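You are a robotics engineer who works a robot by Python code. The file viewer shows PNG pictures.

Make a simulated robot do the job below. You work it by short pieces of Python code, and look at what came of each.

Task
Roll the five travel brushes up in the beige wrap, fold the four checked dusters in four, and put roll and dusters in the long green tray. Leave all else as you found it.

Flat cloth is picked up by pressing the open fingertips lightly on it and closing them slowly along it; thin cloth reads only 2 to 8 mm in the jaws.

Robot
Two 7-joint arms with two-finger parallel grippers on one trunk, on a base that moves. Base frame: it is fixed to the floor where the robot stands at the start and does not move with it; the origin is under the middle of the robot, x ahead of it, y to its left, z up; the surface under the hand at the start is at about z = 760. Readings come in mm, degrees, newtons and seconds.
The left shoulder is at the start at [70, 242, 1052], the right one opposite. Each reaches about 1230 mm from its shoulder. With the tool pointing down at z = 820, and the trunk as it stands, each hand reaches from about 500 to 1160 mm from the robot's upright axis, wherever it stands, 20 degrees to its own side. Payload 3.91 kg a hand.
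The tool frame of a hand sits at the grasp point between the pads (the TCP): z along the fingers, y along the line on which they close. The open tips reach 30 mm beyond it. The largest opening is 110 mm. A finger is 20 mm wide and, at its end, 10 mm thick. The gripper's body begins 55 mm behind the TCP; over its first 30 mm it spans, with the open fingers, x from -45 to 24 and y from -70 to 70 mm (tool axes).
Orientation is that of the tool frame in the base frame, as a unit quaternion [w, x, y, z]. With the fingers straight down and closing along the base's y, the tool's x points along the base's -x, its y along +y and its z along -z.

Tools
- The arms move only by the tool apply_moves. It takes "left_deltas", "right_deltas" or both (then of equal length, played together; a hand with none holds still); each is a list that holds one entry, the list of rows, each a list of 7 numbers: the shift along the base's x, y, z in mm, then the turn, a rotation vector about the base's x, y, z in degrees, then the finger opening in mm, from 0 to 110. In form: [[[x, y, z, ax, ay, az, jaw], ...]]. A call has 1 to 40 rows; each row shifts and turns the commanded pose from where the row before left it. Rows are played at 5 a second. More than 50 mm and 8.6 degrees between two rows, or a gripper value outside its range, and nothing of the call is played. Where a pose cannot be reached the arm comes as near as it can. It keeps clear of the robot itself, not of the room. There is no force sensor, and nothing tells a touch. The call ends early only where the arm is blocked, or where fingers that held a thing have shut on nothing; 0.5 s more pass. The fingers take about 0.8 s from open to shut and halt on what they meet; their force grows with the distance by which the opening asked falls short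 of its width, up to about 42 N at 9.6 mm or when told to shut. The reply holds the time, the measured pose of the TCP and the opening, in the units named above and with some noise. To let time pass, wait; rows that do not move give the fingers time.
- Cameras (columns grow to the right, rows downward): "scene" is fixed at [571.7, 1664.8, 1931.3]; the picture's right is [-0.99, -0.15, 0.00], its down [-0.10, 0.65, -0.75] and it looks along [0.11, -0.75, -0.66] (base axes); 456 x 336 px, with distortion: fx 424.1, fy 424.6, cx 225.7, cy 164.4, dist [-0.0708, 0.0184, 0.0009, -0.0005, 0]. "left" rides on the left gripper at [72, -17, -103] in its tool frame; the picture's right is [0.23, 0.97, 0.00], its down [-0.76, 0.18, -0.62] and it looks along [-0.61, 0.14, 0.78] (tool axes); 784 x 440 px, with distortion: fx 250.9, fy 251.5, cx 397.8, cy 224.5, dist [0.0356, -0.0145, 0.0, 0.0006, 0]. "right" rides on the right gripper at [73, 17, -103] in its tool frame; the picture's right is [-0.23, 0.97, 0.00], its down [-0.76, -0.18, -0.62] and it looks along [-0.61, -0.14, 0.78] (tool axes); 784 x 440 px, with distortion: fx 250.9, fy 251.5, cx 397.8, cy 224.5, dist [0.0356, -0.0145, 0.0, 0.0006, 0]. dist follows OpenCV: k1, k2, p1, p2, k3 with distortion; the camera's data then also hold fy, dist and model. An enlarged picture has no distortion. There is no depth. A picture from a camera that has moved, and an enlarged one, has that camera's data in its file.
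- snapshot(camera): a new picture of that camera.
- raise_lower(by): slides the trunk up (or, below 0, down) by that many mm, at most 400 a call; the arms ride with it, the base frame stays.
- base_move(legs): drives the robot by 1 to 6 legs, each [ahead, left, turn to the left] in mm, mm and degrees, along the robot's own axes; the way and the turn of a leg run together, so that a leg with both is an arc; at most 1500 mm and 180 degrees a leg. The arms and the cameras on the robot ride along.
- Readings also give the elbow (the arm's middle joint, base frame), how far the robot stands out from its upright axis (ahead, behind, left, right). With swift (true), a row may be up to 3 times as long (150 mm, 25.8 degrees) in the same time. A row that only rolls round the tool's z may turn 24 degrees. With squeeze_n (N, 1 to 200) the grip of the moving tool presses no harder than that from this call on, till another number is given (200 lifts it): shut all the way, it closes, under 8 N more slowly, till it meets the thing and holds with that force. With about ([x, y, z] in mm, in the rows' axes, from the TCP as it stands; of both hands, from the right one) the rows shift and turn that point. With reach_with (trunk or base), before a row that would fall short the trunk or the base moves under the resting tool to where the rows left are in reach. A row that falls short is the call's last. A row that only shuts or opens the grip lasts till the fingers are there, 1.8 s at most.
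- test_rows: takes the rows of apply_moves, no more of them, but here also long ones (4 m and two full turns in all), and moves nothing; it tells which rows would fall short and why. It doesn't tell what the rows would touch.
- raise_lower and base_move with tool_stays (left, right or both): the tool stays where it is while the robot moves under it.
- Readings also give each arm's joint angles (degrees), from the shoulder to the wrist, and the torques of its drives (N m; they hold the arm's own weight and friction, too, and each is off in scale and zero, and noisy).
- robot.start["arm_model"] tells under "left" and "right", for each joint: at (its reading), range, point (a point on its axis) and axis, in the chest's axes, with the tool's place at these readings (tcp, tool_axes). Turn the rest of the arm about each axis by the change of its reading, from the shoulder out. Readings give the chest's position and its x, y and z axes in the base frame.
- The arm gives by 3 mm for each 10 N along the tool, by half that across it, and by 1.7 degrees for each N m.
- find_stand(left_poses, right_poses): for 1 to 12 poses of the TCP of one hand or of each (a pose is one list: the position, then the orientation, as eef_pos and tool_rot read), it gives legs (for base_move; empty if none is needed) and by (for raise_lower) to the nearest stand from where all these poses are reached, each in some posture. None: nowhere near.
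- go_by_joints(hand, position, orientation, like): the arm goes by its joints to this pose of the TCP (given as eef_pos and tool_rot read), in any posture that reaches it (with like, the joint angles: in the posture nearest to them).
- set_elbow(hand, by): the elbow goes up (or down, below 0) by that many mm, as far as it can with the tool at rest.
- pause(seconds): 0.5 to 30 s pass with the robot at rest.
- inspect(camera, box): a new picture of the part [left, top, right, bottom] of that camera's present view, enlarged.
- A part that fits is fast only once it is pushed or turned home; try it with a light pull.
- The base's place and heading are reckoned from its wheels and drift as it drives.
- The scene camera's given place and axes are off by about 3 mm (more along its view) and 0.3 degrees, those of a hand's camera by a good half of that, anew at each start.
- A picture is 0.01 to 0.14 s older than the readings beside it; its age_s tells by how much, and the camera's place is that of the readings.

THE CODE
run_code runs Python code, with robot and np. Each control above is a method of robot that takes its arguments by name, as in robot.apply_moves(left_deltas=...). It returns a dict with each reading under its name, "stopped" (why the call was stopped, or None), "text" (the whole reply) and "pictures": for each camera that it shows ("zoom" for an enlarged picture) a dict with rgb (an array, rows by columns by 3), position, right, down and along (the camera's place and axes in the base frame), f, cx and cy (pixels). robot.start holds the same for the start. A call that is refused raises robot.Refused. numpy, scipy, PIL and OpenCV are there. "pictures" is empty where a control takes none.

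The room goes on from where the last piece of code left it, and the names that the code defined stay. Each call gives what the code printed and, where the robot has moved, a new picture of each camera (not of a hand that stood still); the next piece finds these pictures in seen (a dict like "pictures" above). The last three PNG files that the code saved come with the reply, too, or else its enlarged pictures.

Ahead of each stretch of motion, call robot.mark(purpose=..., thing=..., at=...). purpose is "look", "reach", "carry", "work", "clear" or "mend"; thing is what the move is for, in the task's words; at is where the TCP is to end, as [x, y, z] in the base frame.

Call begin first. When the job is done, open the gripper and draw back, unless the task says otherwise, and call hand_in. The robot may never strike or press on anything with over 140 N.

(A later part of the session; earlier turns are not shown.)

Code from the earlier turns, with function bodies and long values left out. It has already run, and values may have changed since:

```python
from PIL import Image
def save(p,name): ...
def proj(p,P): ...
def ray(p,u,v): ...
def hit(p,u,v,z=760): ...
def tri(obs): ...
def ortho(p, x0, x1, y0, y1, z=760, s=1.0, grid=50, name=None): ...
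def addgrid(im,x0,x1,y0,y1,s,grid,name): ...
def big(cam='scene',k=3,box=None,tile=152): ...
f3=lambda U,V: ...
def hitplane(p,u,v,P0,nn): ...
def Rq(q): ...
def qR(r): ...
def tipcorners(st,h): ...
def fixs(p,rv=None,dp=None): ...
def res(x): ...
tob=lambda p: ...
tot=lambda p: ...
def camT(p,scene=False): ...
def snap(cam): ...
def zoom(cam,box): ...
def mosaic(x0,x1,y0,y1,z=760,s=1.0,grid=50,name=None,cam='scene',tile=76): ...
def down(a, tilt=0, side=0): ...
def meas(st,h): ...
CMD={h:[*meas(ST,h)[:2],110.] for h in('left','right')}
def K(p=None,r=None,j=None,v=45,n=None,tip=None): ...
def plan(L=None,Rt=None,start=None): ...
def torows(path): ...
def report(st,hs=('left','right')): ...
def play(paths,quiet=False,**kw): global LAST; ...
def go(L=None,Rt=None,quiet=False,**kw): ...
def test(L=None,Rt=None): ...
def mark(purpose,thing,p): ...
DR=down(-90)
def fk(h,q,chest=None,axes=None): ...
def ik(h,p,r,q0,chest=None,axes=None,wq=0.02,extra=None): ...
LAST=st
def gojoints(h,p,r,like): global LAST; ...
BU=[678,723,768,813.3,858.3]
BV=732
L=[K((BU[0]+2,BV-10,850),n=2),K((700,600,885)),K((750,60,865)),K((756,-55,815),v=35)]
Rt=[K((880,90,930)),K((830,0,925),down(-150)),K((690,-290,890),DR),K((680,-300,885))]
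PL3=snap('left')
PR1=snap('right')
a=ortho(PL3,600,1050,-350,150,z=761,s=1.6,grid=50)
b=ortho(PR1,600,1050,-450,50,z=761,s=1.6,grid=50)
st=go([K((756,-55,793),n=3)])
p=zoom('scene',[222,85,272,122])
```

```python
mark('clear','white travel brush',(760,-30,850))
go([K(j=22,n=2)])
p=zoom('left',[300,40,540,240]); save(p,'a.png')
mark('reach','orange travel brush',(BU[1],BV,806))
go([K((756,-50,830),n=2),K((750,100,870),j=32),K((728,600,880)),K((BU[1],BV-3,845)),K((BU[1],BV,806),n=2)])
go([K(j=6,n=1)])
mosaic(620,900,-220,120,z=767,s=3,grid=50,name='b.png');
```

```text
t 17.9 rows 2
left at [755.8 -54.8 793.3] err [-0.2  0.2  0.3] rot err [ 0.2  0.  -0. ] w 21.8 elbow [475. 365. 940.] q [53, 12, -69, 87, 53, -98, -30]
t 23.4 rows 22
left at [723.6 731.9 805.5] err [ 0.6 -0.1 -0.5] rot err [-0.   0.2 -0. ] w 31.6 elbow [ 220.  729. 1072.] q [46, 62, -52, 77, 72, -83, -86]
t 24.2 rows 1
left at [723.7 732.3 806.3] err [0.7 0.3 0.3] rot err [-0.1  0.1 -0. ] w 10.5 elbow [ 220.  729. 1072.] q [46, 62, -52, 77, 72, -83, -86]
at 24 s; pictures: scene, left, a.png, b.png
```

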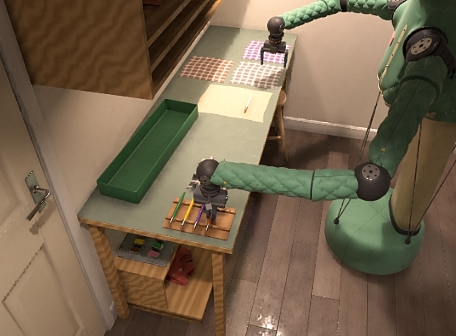

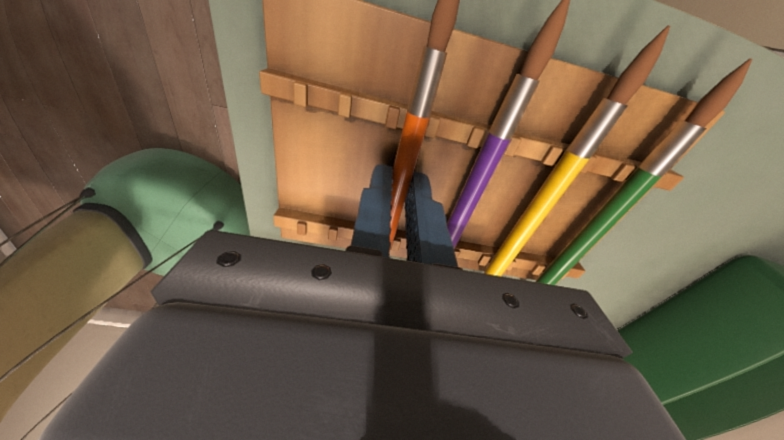

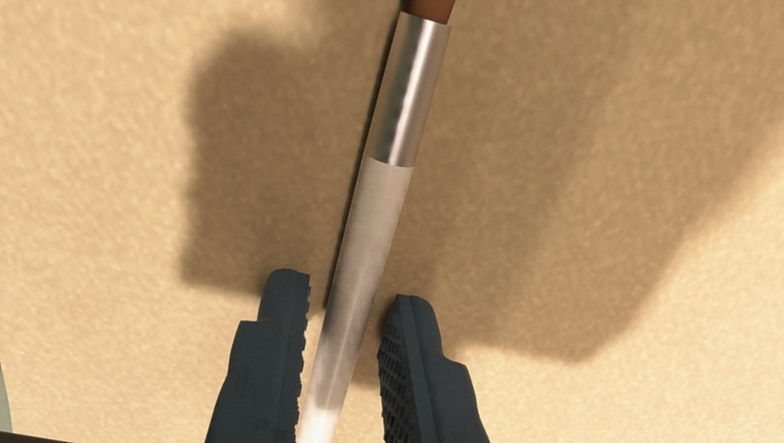

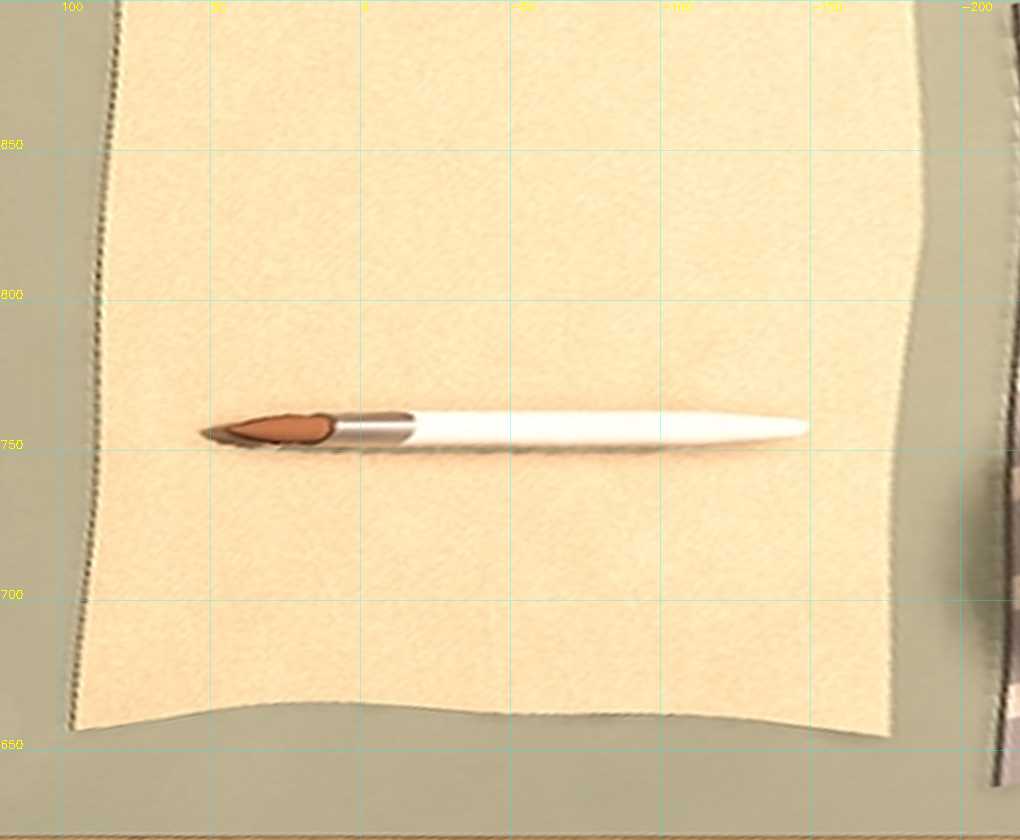

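```python
def carry_brush(i,u,z,name,v=-55):
    L=[K((BU[i],BV-8,848),n=2),K((BU[i]*.8+u*.2,600,880)),K((u,70,860)),K((u,v+2,z+22),v=40),K((u,v,z),n=2.5)]
    mark('carry',name+' travel brush',(u,v,z)); return L
def fetch_brush(i):
    p=CMD['left'][0]
    return [K(p+[0,4,36],n=2),K((p[0],100,870),j=32),K((BU[i],600,880)),K((BU[i],BV-3,845)),K((BU[i],BV,806),n=2)]
L=carry_brush(1,781.5,792.7,'orange'); test(L)
go(L)
mark('clear','orange travel brush',(781,-50,830))
go([K(j=17,n=1)])
p=zoom('left',[300,40,540,240]); save(p,'a.png')
test(fetch_brush(2))
```

```text
23 every row is in reach
t 29.8 rows 23
left at [781.4 -54.2 792.2] err [-0.1  0.8 -0.5] rot err [-0.1  0.2 -0. ] w 10.5 elbow [483. 355. 948.] q [54, 11, -68, 83, 53, -97, -32]
t 30.4 rows 1
left at [781.5 -55.2 792.6] err [-0.  -0.2 -0.1] rot err [-0.   0.3 -0. ] w 16.7 elbow [484. 354. 948.] q [54, 10, -68, 83, 53, -97, -32]
22 every row is in reach
at 30 s; pictures: scene, left, a.png
```

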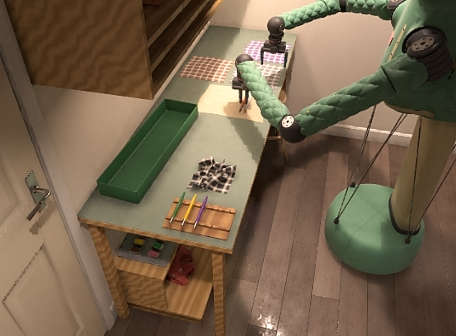

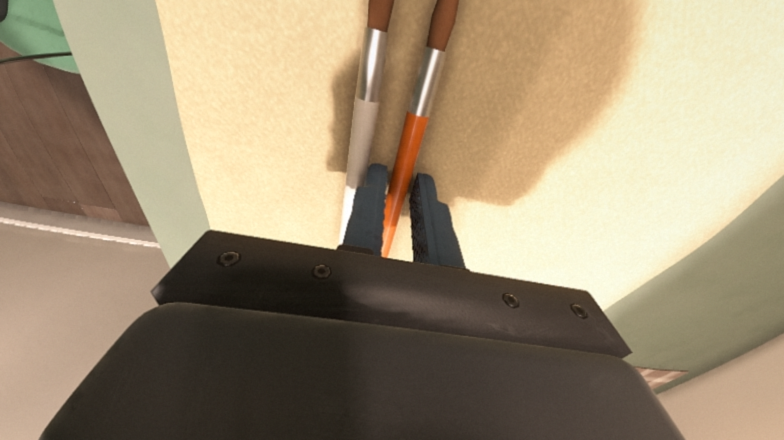

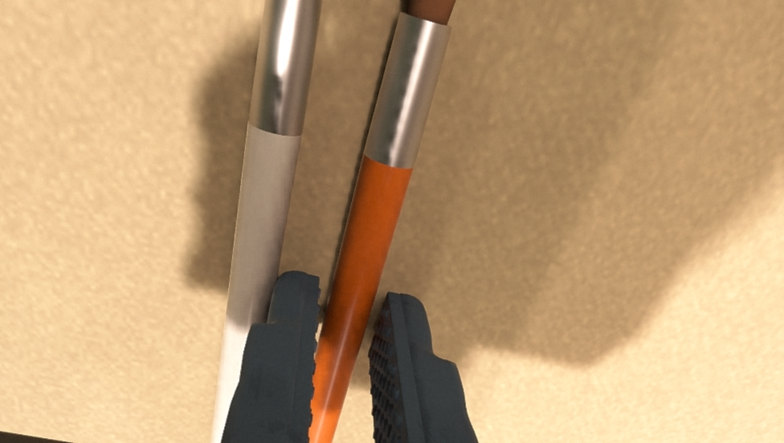

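```python
mark('reach','purple travel brush',(BU[2],BV,806))
go(fetch_brush(2)); go([K(j=6,n=1)])
mosaic(700,860,-220,120,z=767,s=3.5,grid=50,name='b.png');
```

```text
t 35.8 rows 22
left at [768.1 731.7 805.7] err [ 0.1 -0.3 -0.3] rot err [ 0.1 -0.1 -0.1] w 31.6 elbow [ 264.  708. 1064.] q [50, 57, -53, 70, 70, -84, -88]
t 36.6 rows 1
left at [768.2 731.7 806.5] err [ 0.2 -0.3  0.5] rot err [ 0.2  0.  -0.1] w 10.5 elbow [ 264.  708. 1064.] q [50, 57, -53, 70, 70, -84, -89]
at 37 s; pictures: scene, left, b.png
```

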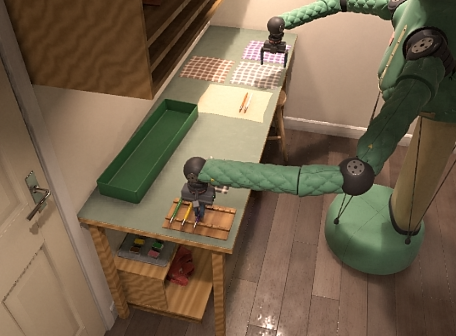

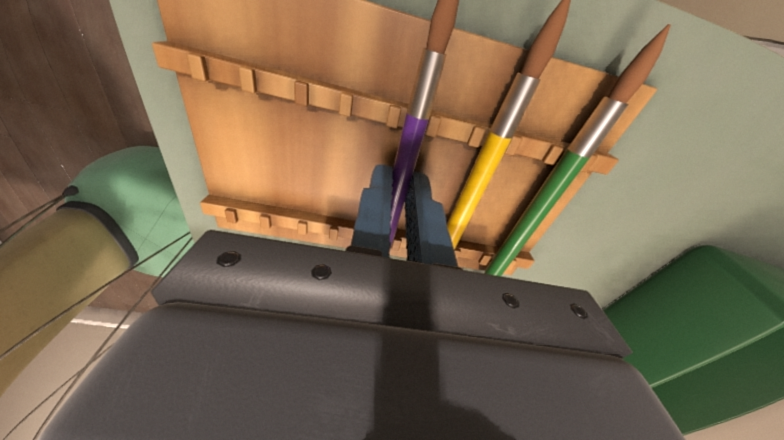

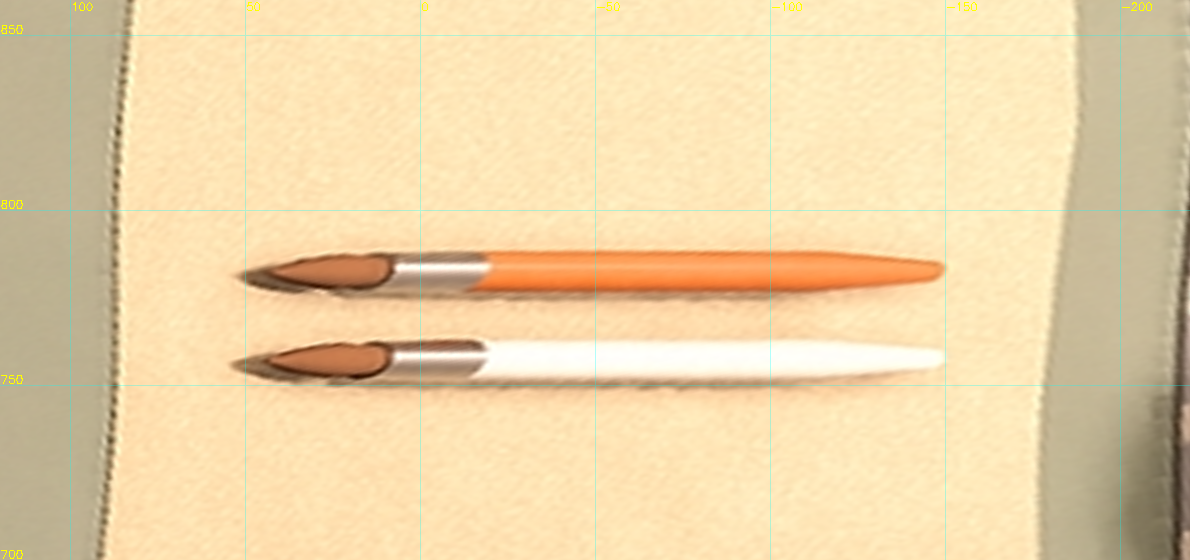

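```python
L=carry_brush(2,768.8,803,'purple'); test(L)
go(L)
p=zoom('left',[300,40,540,240]); save(p,'a.png')
mark('clear','purple travel brush',(769,-50,840))
go([K(j=17,n=1)])
p=zoom('left',[300,40,540,240]); save(p,'b.png')
test(fetch_brush(3))
```

```text
23 every row is in reach
t 42.2 rows 23
left at [768.1 -54.8 802.5] err [-0.7  0.2 -0.5] rot err [-0.   0.2 -0. ] w 10.5 elbow [480. 360. 946.] q [54, 11, -68, 86, 53, -98, -31]
t 43.0 rows 1
left at [768.8 -54.6 803. ] err [ 0.   0.4 -0. ] rot err [-0.   0.2 -0. ] w 16.7 elbow [480. 360. 946.] q [54, 11, -68, 86, 53, -98, -31]
22 every row is in reach
at 43 s; pictures: scene, left, a.png, b.png
```

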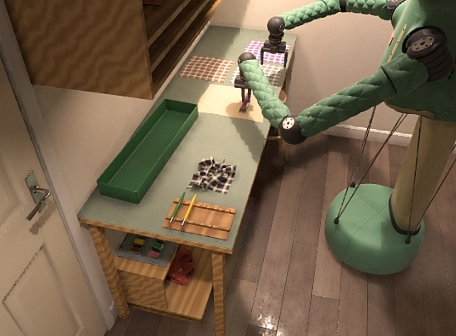

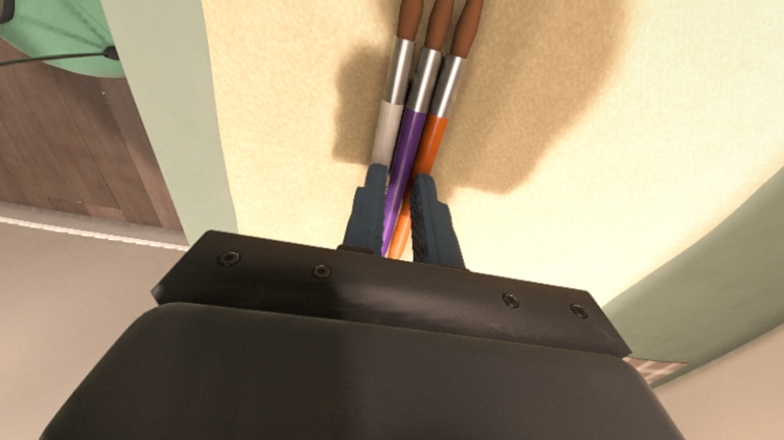

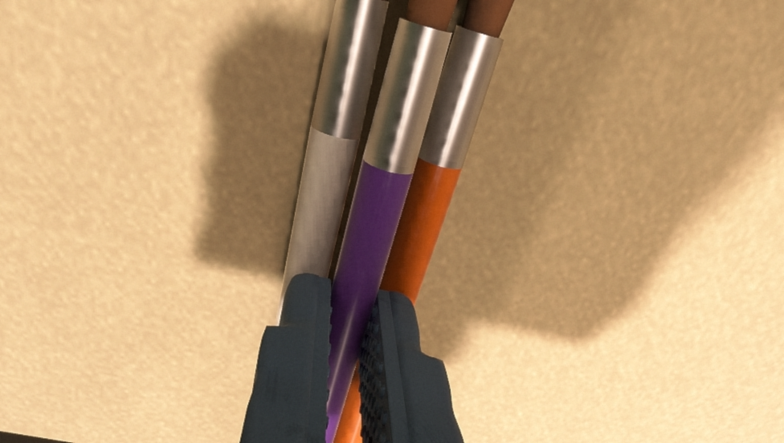

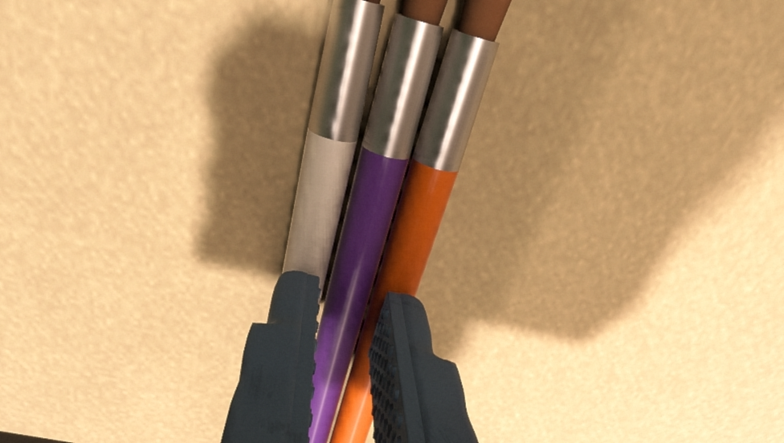

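```python
mark('reach','yellow travel brush',(BU[3],BV,806))
go(fetch_brush(3)); go([K(j=6,n=1)])
mosaic(700,860,-220,120,z=767,s=3.5,grid=50,name='b.png');
L=carry_brush(3,735.5,792.8,'yellow'); test(L)
go(L)
mark('clear','yellow travel brush',(736,-50,830))
go([K(j=17,n=1)])
p=zoom('left',[300,40,540,240]); save(p,'a.png')
test(fetch_brush(4))
```

```text
t 48.5 rows 22
left at [813.7 731.7 805.9] err [ 0.4 -0.3 -0.1] rot err [-0.2 -0.  -0.1] w 32.6 elbow [ 310.  680. 1059.] q [54, 52, -54, 61, 68, -85, -92]
t 49.1 rows 1
left at [813.9 732.  805.8] err [ 0.6  0.  -0.2] rot err [-0.1  0.1 -0.1] w 10.5 elbow [ 310.  680. 1059.] q [54, 52, -54, 61, 68, -85, -92]
23 every row is in reach
t 54.8 rows 23
left at [736.  -54.6 792.9] err [0.5 0.4 0.1] rot err [-0.1  0.2 -0. ] w 10.5 elbow [467. 373. 933.] q [52, 13, -69, 90, 52, -99, -28]
t 55.4 rows 1
left at [735.8 -54.5 792.3] err [ 0.3  0.5 -0.5] rot err [-0.1  0.2 -0. ] w 16.7 elbow [467. 373. 932.] q [52, 13, -69, 90, 52, -99, -28]
23 every row is in reach
at 55 s; pictures: scene, left, b.png, a.png
```

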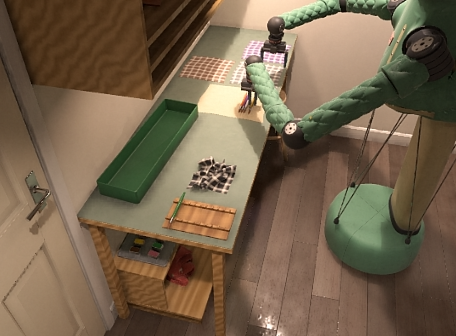

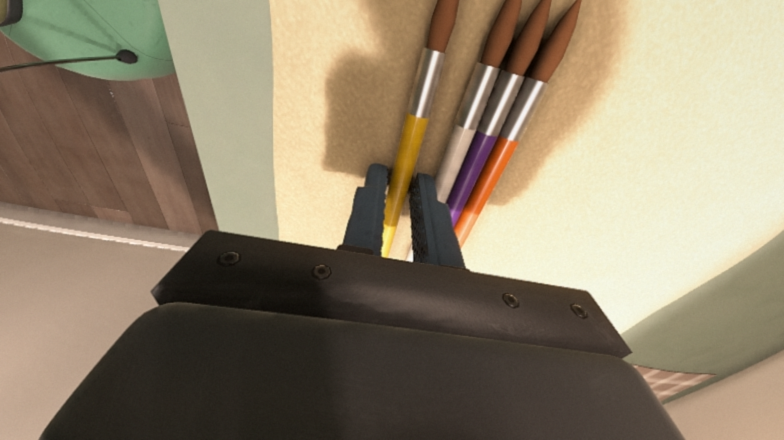

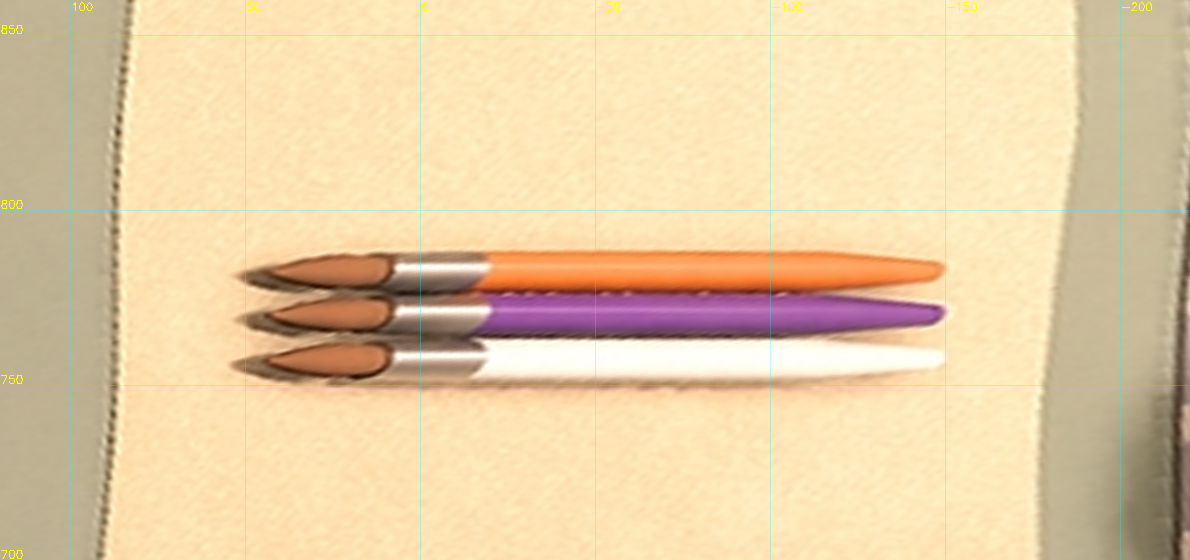

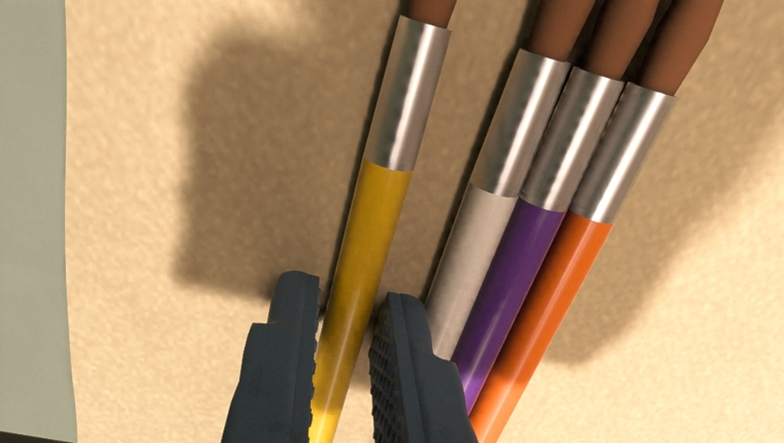

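```python
mark('reach','green travel brush',(BU[4],BV,806))
go(fetch_brush(4)); go([K(j=6,n=1)])
mosaic(700,860,-220,120,z=767,s=3.5,grid=50,name='b.png');
```

```text
t 61.1 rows 23
left at [859.2 731.7 805.8] err [ 0.9 -0.3 -0.2] rot err [ 0.   0.  -0.1] w 31.6 elbow [ 360.  649. 1063.] q [59, 46, -55, 52, 67, -84, -96]
t 62.1 rows 1
left at [858.6 732.2 805.7] err [ 0.3  0.2 -0.3] rot err [-0.   0.2 -0.1] w 10.5 elbow [ 360.  649. 1063.] q [58, 46, -55, 52, 67, -85, -96]
at 62 s; pictures: scene, left, b.png
```

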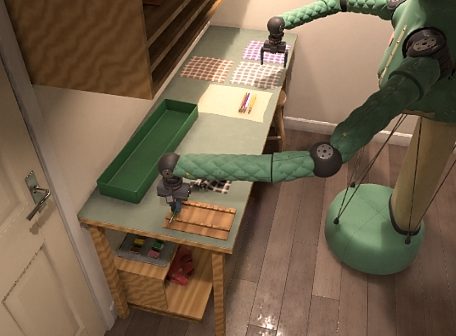

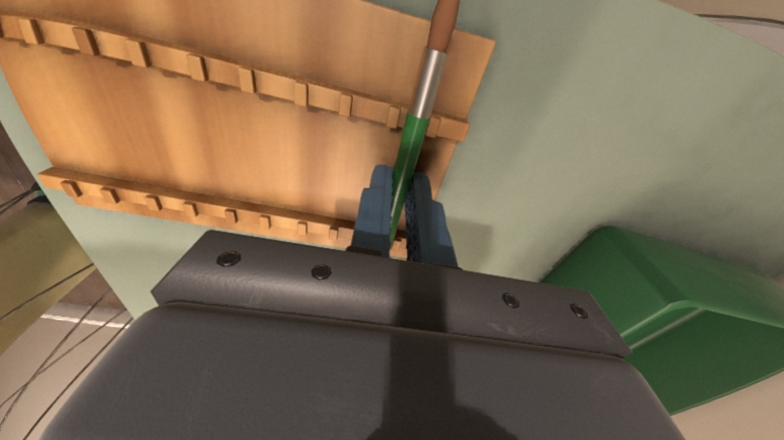

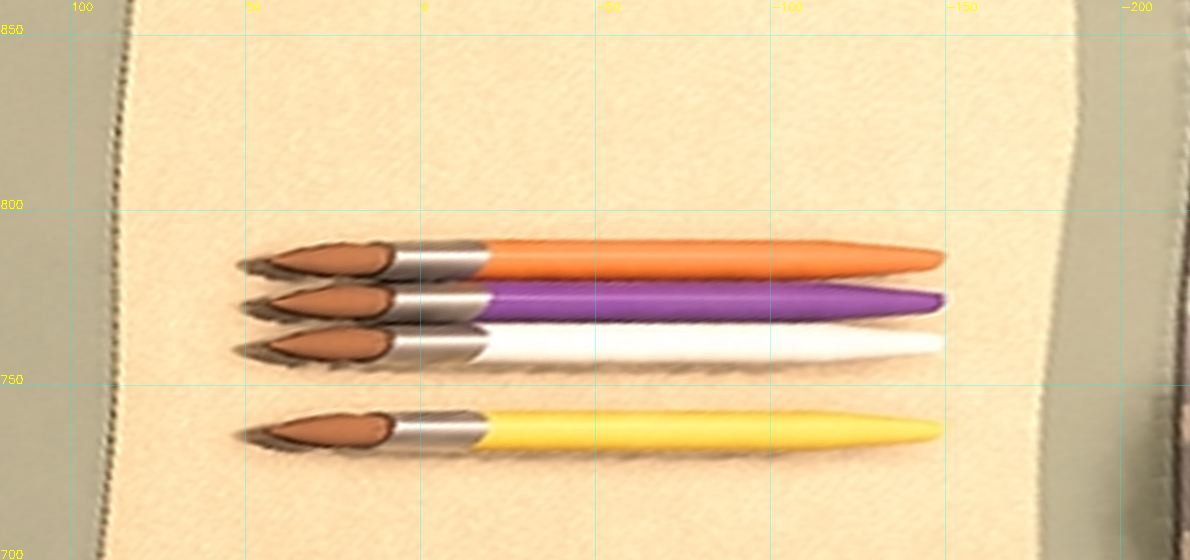

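```python
L=carry_brush(4,766.6,803.3,'green'); test(L)
go(L)
mark('clear','green travel brush',(766,-50,830))
go([K(j=20,n=2)])
p=zoom('left',[300,40,540,240]); save(p,'a.png')
p=zoom('scene',[222,85,272,122]); save(p,'b.png')
```

```text
23 every row is in reach
t 67.6 rows 23
left at [766.8 -54.7 803.5] err [0.2 0.3 0.2] rot err [-0.   0.2 -0. ] w 10.5 elbow [480. 361. 945.] q [54, 11, -68, 86, 53, -99, -31]
t 68.4 rows 2
left at [766.5 -54.6 803. ] err [-0.1  0.4 -0.3] rot err [-0.   0.2 -0.1] w 19.7 elbow [480. 361. 945.] q [54, 11, -68, 86, 53, -99, -31]
at 68 s; pictures: scene, left, a.png, b.png
```

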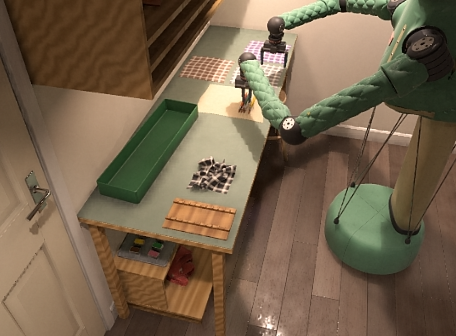

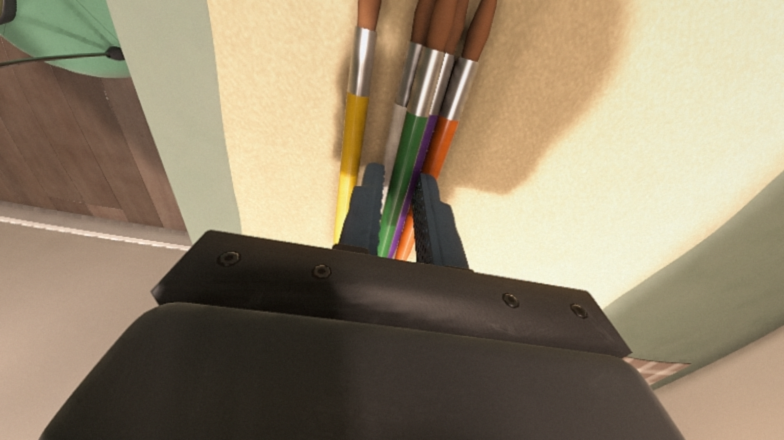

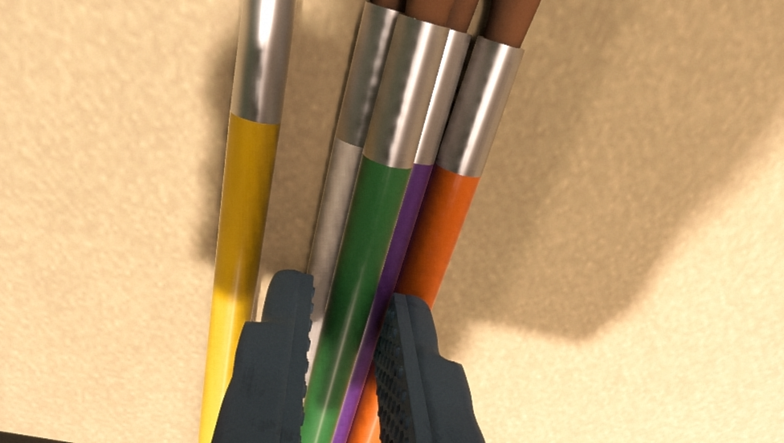

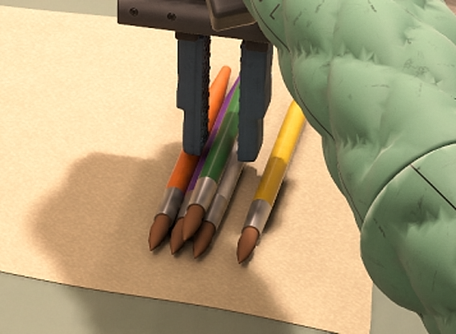

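```python
im=mosaic(630,720,-220,120,z=760.7,s=4,grid=10,name='a.png')
L=[K((764,-52,835),n=2,j=22),K((690,30,830)),K((678,40,805),n=2),K((678,40,789),n=3)]
Rt=[K((679,-270,875),j=80),K((676,-165,835),j=30),K((674,-140,805),j=22),K((674,-140,789))]
test(L,Rt)
```

```text
10 every row is in reach
at 68 s; pictures: scene, a.png
```

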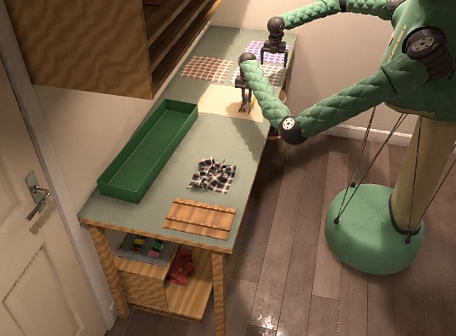

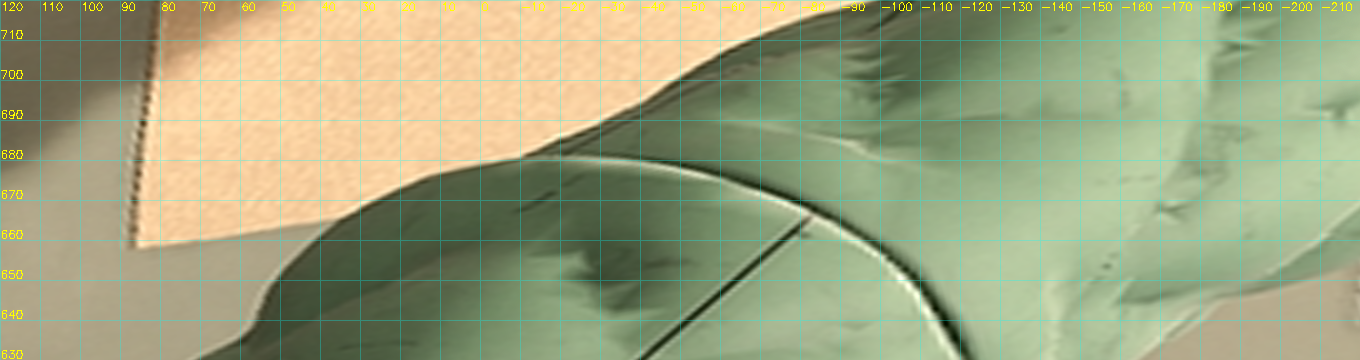

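```python
mark('reach','beige wrap',(678,40,789))
st=go(L,Rt)
print(st['left_joint torques'],st['right_joint torques'])
def two(name='a.png',box=[270,60,530,260]):
    a=zoom('left',box); b=zoom('right',[784-box[2],box[1],784-box[0],box[3]])
    Image.fromarray(np.hstack([a['rgb'],b['rgb'][:a['rgb'].shape[0]]])).save(name); return a,b
two();
```

```text
t 71.0 rows 10
left at [677.6  40.3 791.4] err [-0.4  0.3  2.4] rot err [-0.   0.2 -0.1] w 20.1 elbow [418. 468. 924.] q [48, 24, -68, 103, 53, -100, -27]
right at [ 672.7 -140.9  791.4] err [-1.3 -0.9  2.4] rot err [-0.   0.3  0.1] w 21.8 elbow [ 427. -580. 1001.] q [48, 48, -68, 113, 61, -90, -25]
[40.17, 4.12, 14.12, 8.6, -0.1, 0.24, 0.4] [37.31, 12.13, 13.03, 8.82, -0.12, -0.44, 0.17]
at 71 s; pictures: scene, right, left, a.png
```

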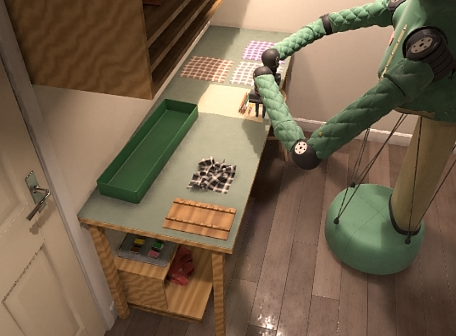

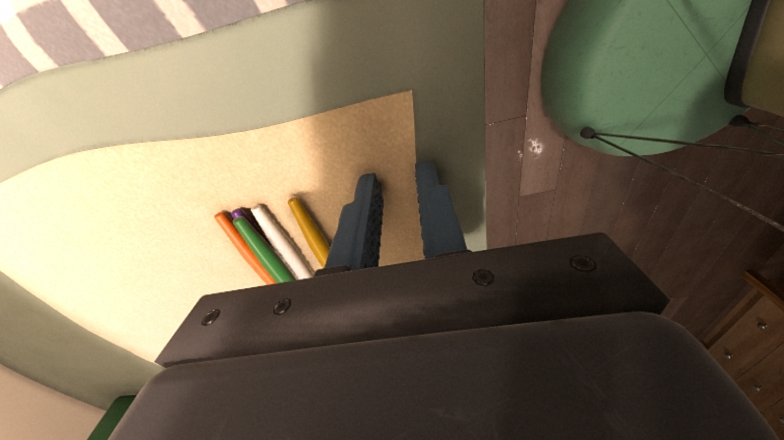

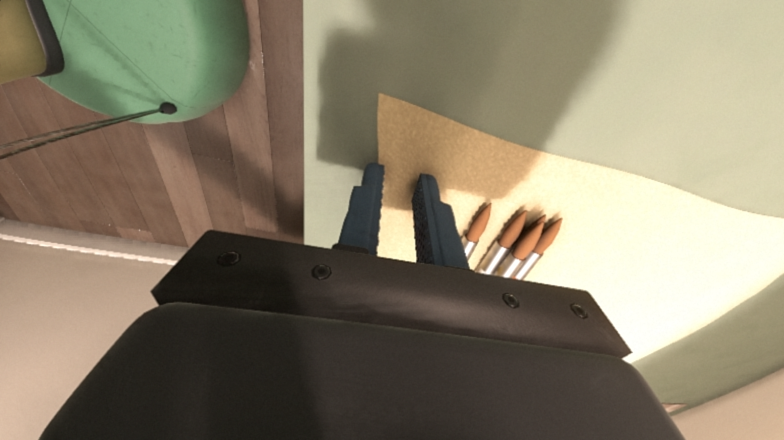

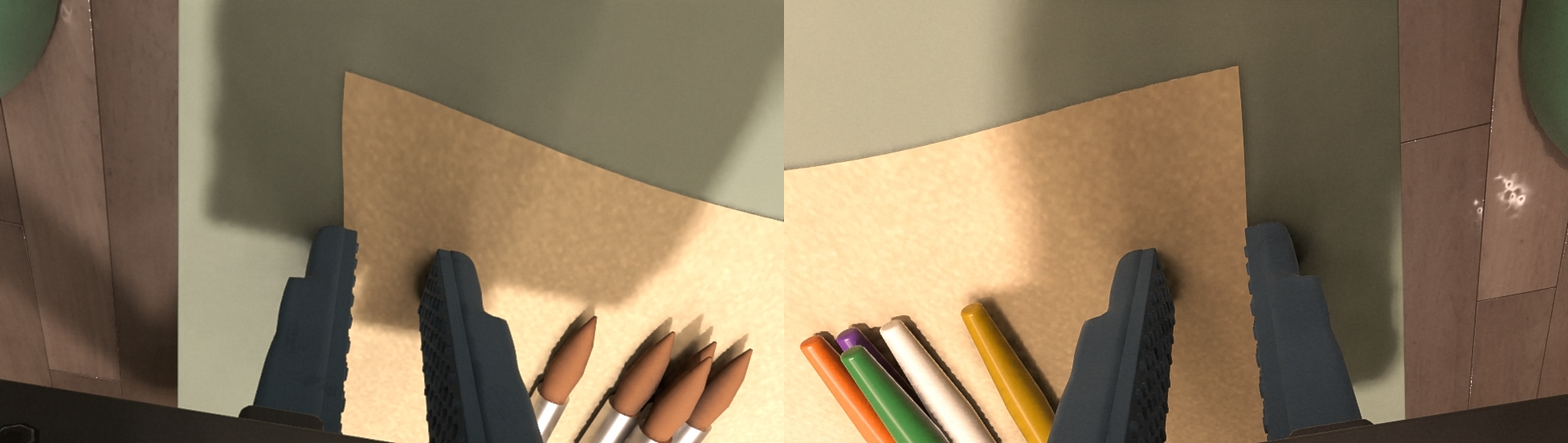

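```python
mark('work','beige wrap',(686,40,790))
CMD['left'][2]=20.; 
st=go([K((686,40,790),j=0,n=5)],[K((683,-140,790),j=0,n=5)])
two();
```

```text
t 72.3 rows 5
left at [685.2  40.5 791.5] err [-0.8  0.5  1.5] rot err [ 0.2  0.  -0.3] w 1.4 elbow [421. 467. 926.] q [49, 23, -68, 102, 53, -100, -28]
right at [ 681.9 -140.9  791.7] err [-1.1 -0.9  1.7] rot err [ 0.3  0.3 -0. ] w 0.0 elbow [ 429. -578. 1001.] q [48, 47, -68, 112, 61, -90, -26]
at 72 s; pictures: scene, right, left, a.png
```

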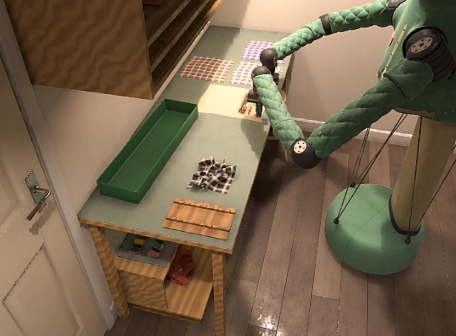

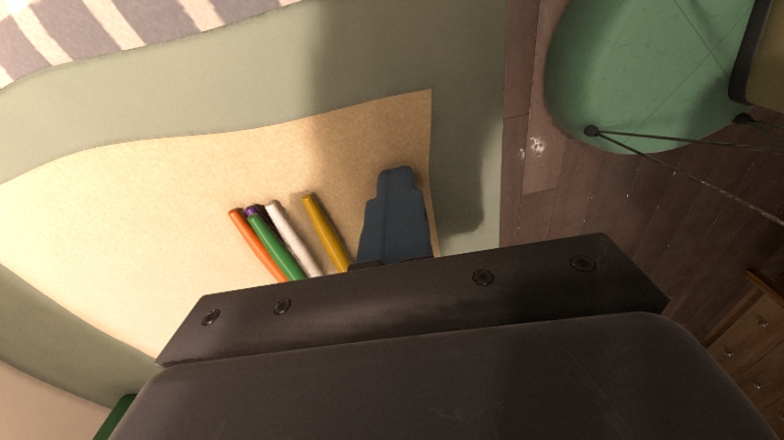

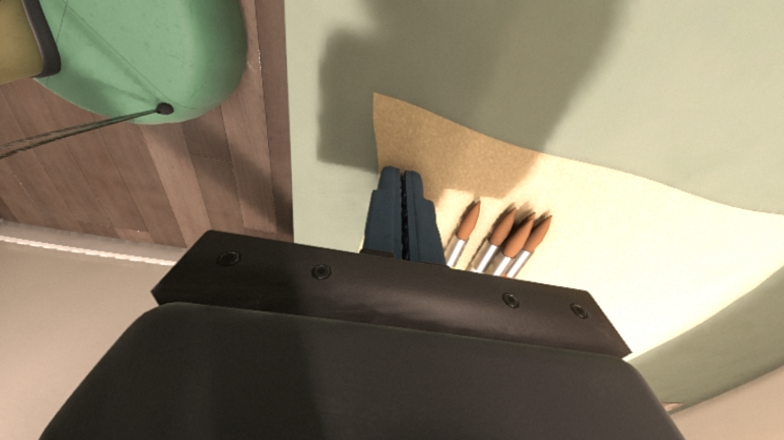

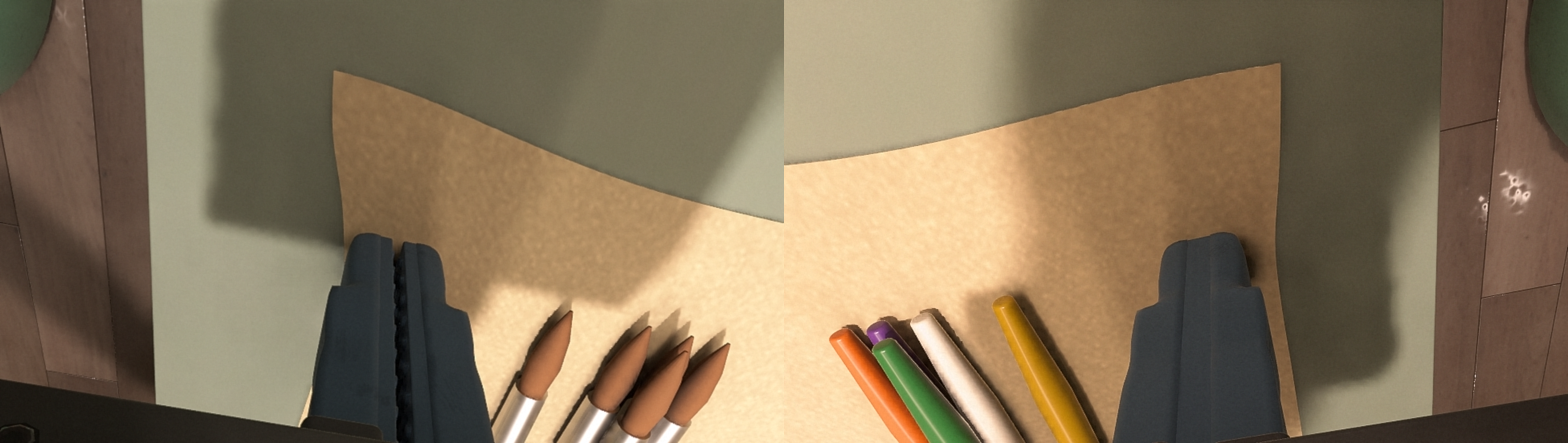

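```python
mark('mend','beige wrap',(690,-140,800))
st=go([K((688,40,802),n=3)],[K((686,-140,798),n=1),K((689,-140,798),j=38,n=2)])
two();
p=zoom('scene',[222,85,282,129]); save(p,'b.png')
```

```text
t 73.5 rows 5
left at [687.8  40.3 802.4] err [-0.2  0.3  0.4] rot err [ 0.2  0.  -0.2] w 0.0 elbow [424. 466. 930.] q [49, 23, -67, 102, 54, -100, -28]
right at [ 687.4 -141.   799.3] err [-1.6 -1.   1.3] rot err [0.1 0.2 0.1] w 38.1 elbow [ 433. -577. 1004.] q [49, 47, -68, 112, 62, -91, -26]
at 74 s; pictures: scene, right, left, a.png, b.png
```

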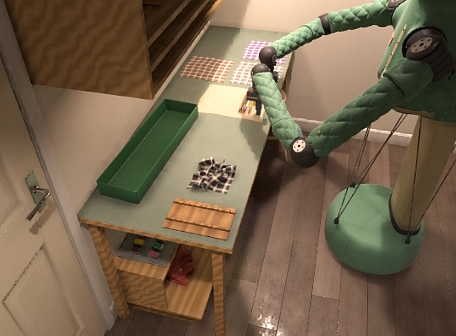

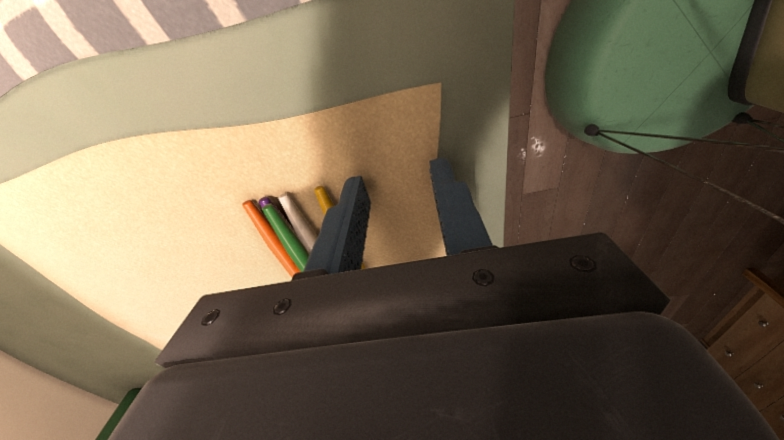

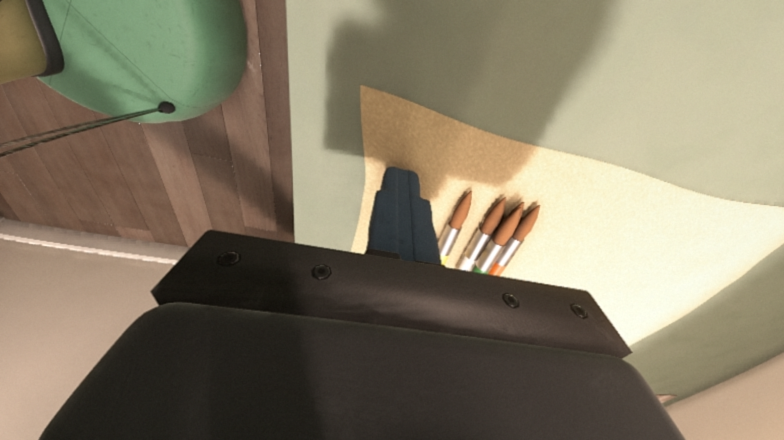

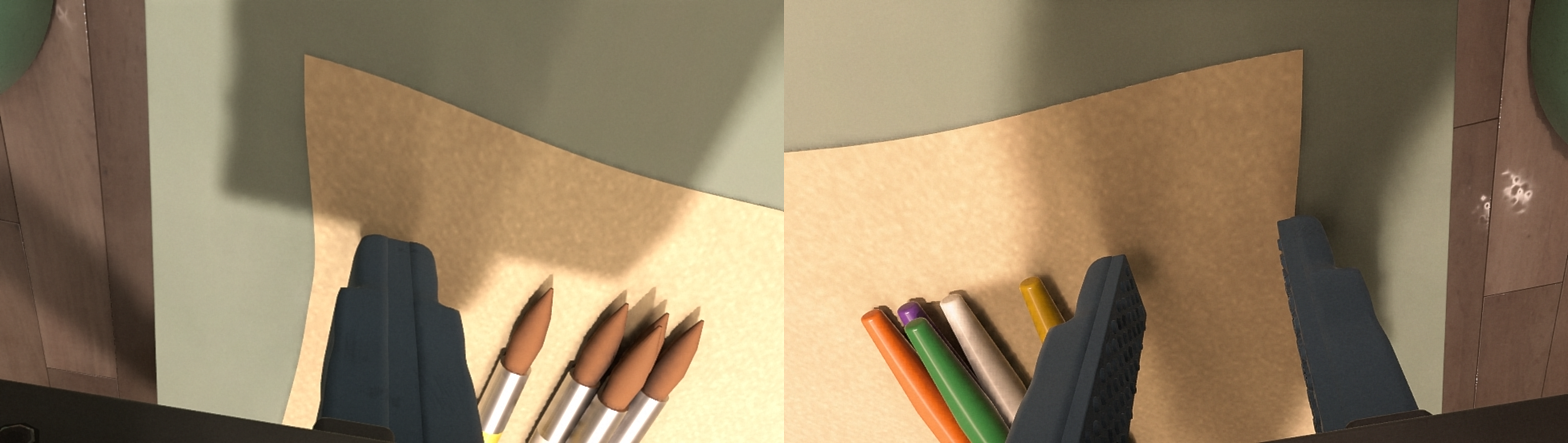

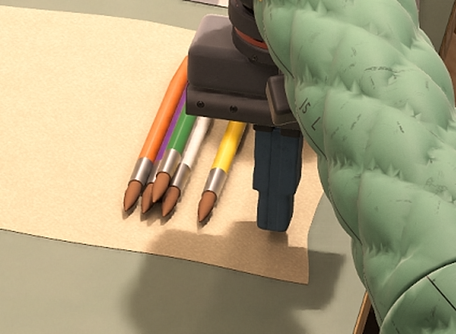

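```python
a=ortho(snap('left'),630,820,-30,120,z=761.4,s=4,grid=10)
b=ortho(snap('right'),630,820,-220,-70,z=761.4,s=4,grid=10)
Image.fromarray(np.hstack([a,b])).save('a.png')
```

```text
at 74 s; pictures: a.png
```

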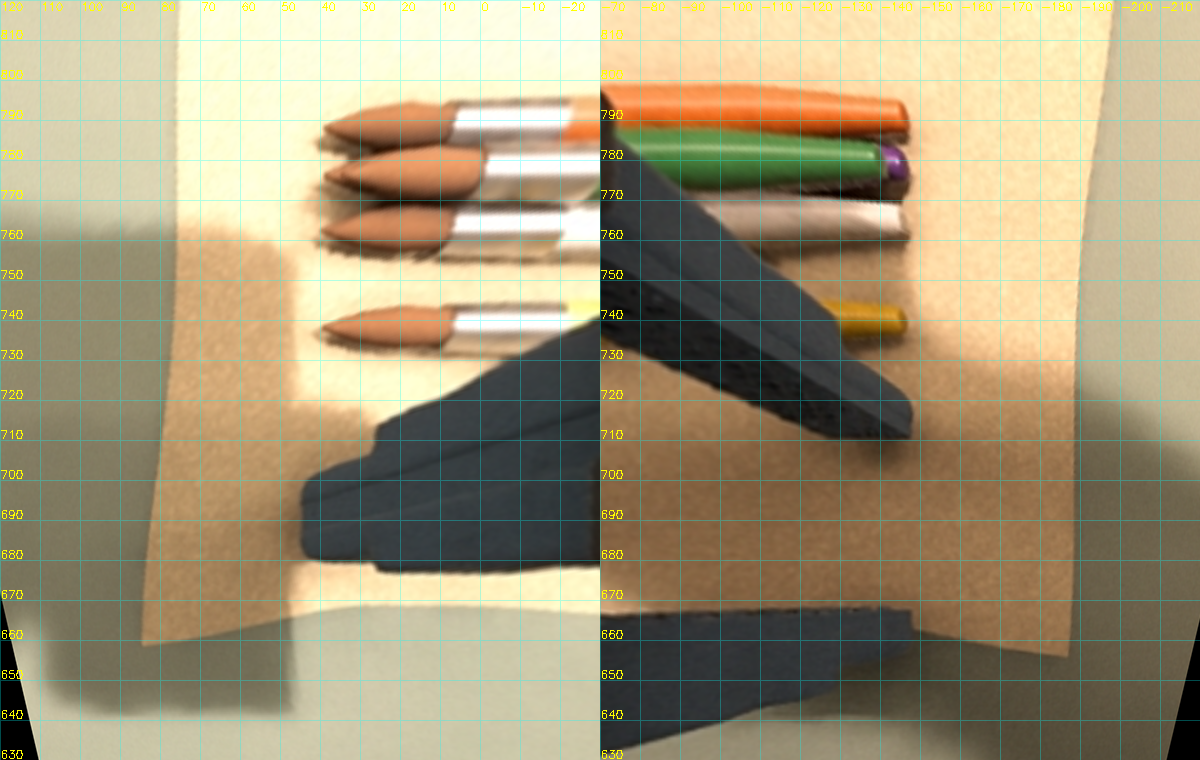

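```python
mark('mend','beige wrap',(697,40,789))
go([K((696,40,802),j=38,n=2),K((697,40,800),n=1),K((697,40,789),n=2)],[K((694,-140,798)),K((694.5,-140,798)),K((694.5,-140,789))])
mark('work','beige wrap',(711,40,789))
st=go([K((711,40,789),j=0,n=9)],[K((709,-140,789),j=0,n=9)])
two();
p=zoom('scene',[222,85,282,129]); save(p,'b.png')
```

```text
t 74.9 rows 5
left at [696.9  40.4 791.4] err [-0.1  0.4  2.4] rot err [ 0.2  0.1 -0.3] w 37.7 elbow [425. 462. 929.] q [49, 23, -68, 100, 53, -99, -29]
right at [ 693.3 -141.3  791.4] err [-1.2 -1.3  2.4] rot err [ 0.1  0.2 -0. ] w 38.1 elbow [ 434. -574. 1002.] q [49, 47, -68, 110, 61, -90, -26]
t 77.0 rows 9
left at [710.   40.2 791.4] err [-1.   0.2  2.4] rot err [ 0.1  0.2 -0. ] w 1.7 elbow [431. 458. 930.] q [50, 22, -67, 98, 54, -99, -30]
right at [ 707.2 -141.   791.5] err [-1.8 -1.   2.5] rot err [0.2 0.1 0.2] w 1.7 elbow [ 441. -569. 1005.] q [50, 46, -68, 109, 62, -90, -28]
at 77 s; pictures: scene, right, left, a.png, b.png
```

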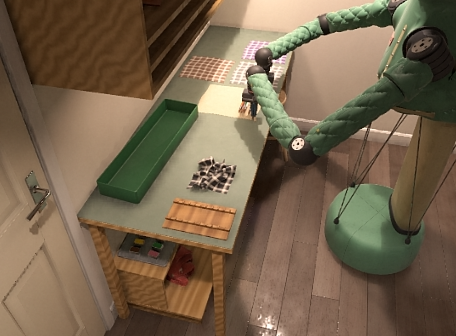

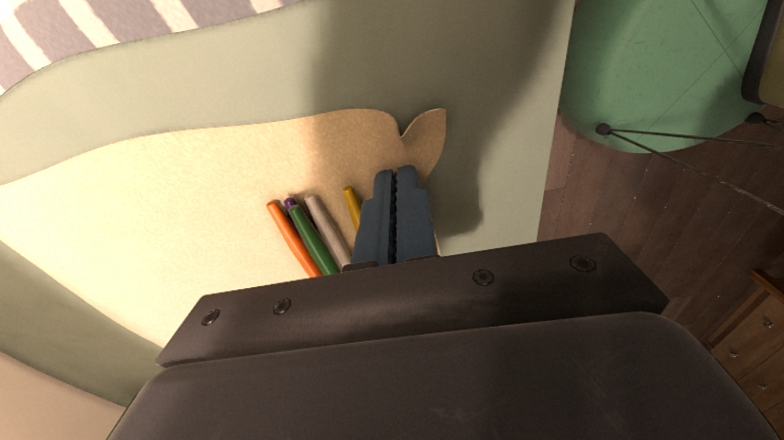

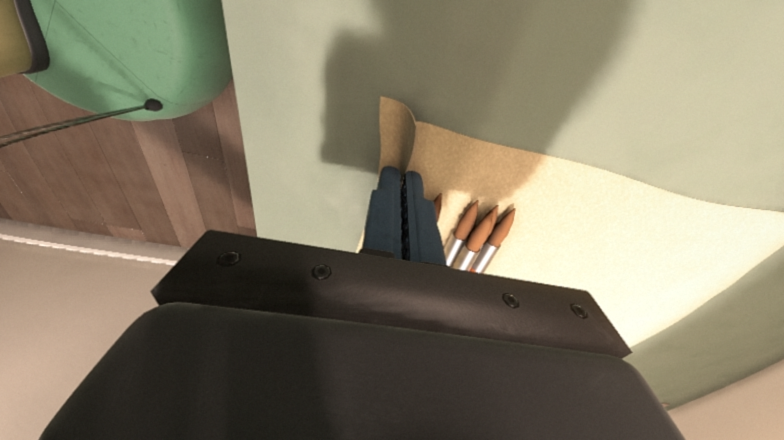

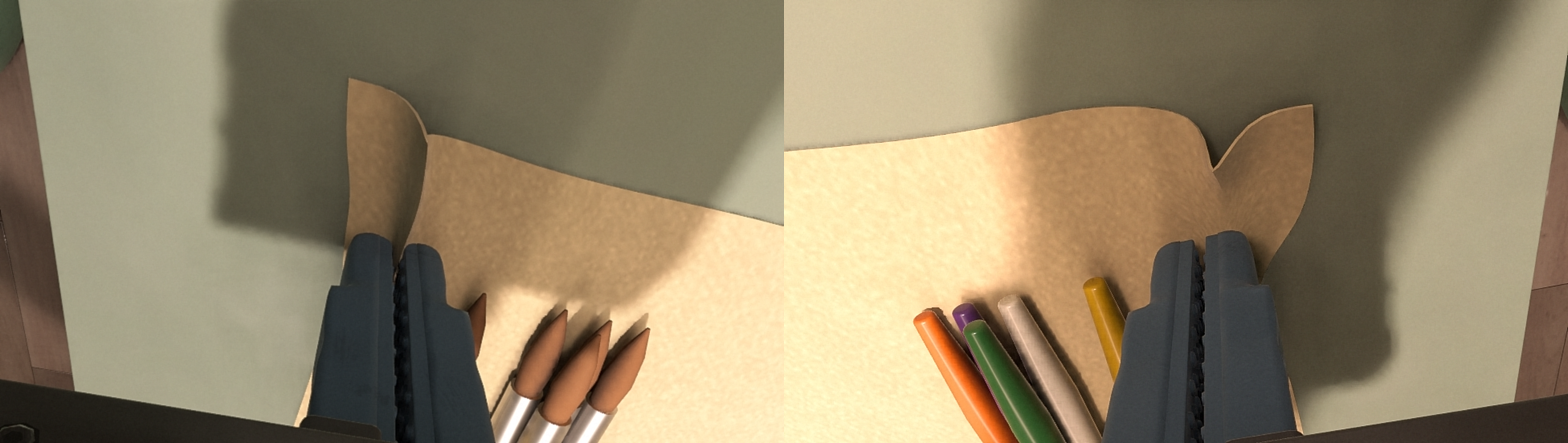

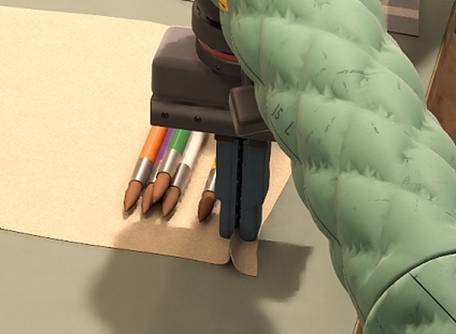

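```python
def both(pts,vl=40,vr=-140,du=-1.,j=None,n=None,v=20):
    # pts: (tip u, tip z, tilt[, jaw[, n]])
    L=[];Rt=[]
    for q in pts:
        jj=q[3] if len(q)>3 else j; nn=q[4] if len(q)>4 else n
        L.append(K(tip=(q[0],vl,q[1]),r=down(90,q[2]),j=jj,n=nn,v=v)); Rt.append(K(tip=(q[0]+du,vr,q[1]),r=down(-90,q[2]),j=jj,n=nn,v=v))
    return L,Rt
test(*both([(716,780,0),(735,793,5),(762,798,12),(790,794,20),(815,786,30),(830,776,40),(830,776,50)]))
mark('work','beige wrap',(768,40,827))
go(*both([(715,780,0),(735,793,5),(762,798,12)],v=14))
two();
p=zoom('scene',[215,80,275,124]); save(p,'b.png')
```

```text
10 every row is in reach
t 79.2 rows 6
left at [768.3  40.1 826.8] err [ 0.1  0.1 -0.5] rot err [-0.   0.1 -0.1] w 1.7 elbow [484. 429. 988.] q [58, 19, -70, 86, 69, -102, -34]
right at [ 766.2 -140.9  828.6] err [-1.1 -0.9  1.3] rot err [-0.1 -0.1  0.1] w 1.7 elbow [ 483. -531. 1020.] q [55, 41, -66, 97, 74, -99, -34]
at 79 s; pictures: scene, right, left, a.png, b.png
```

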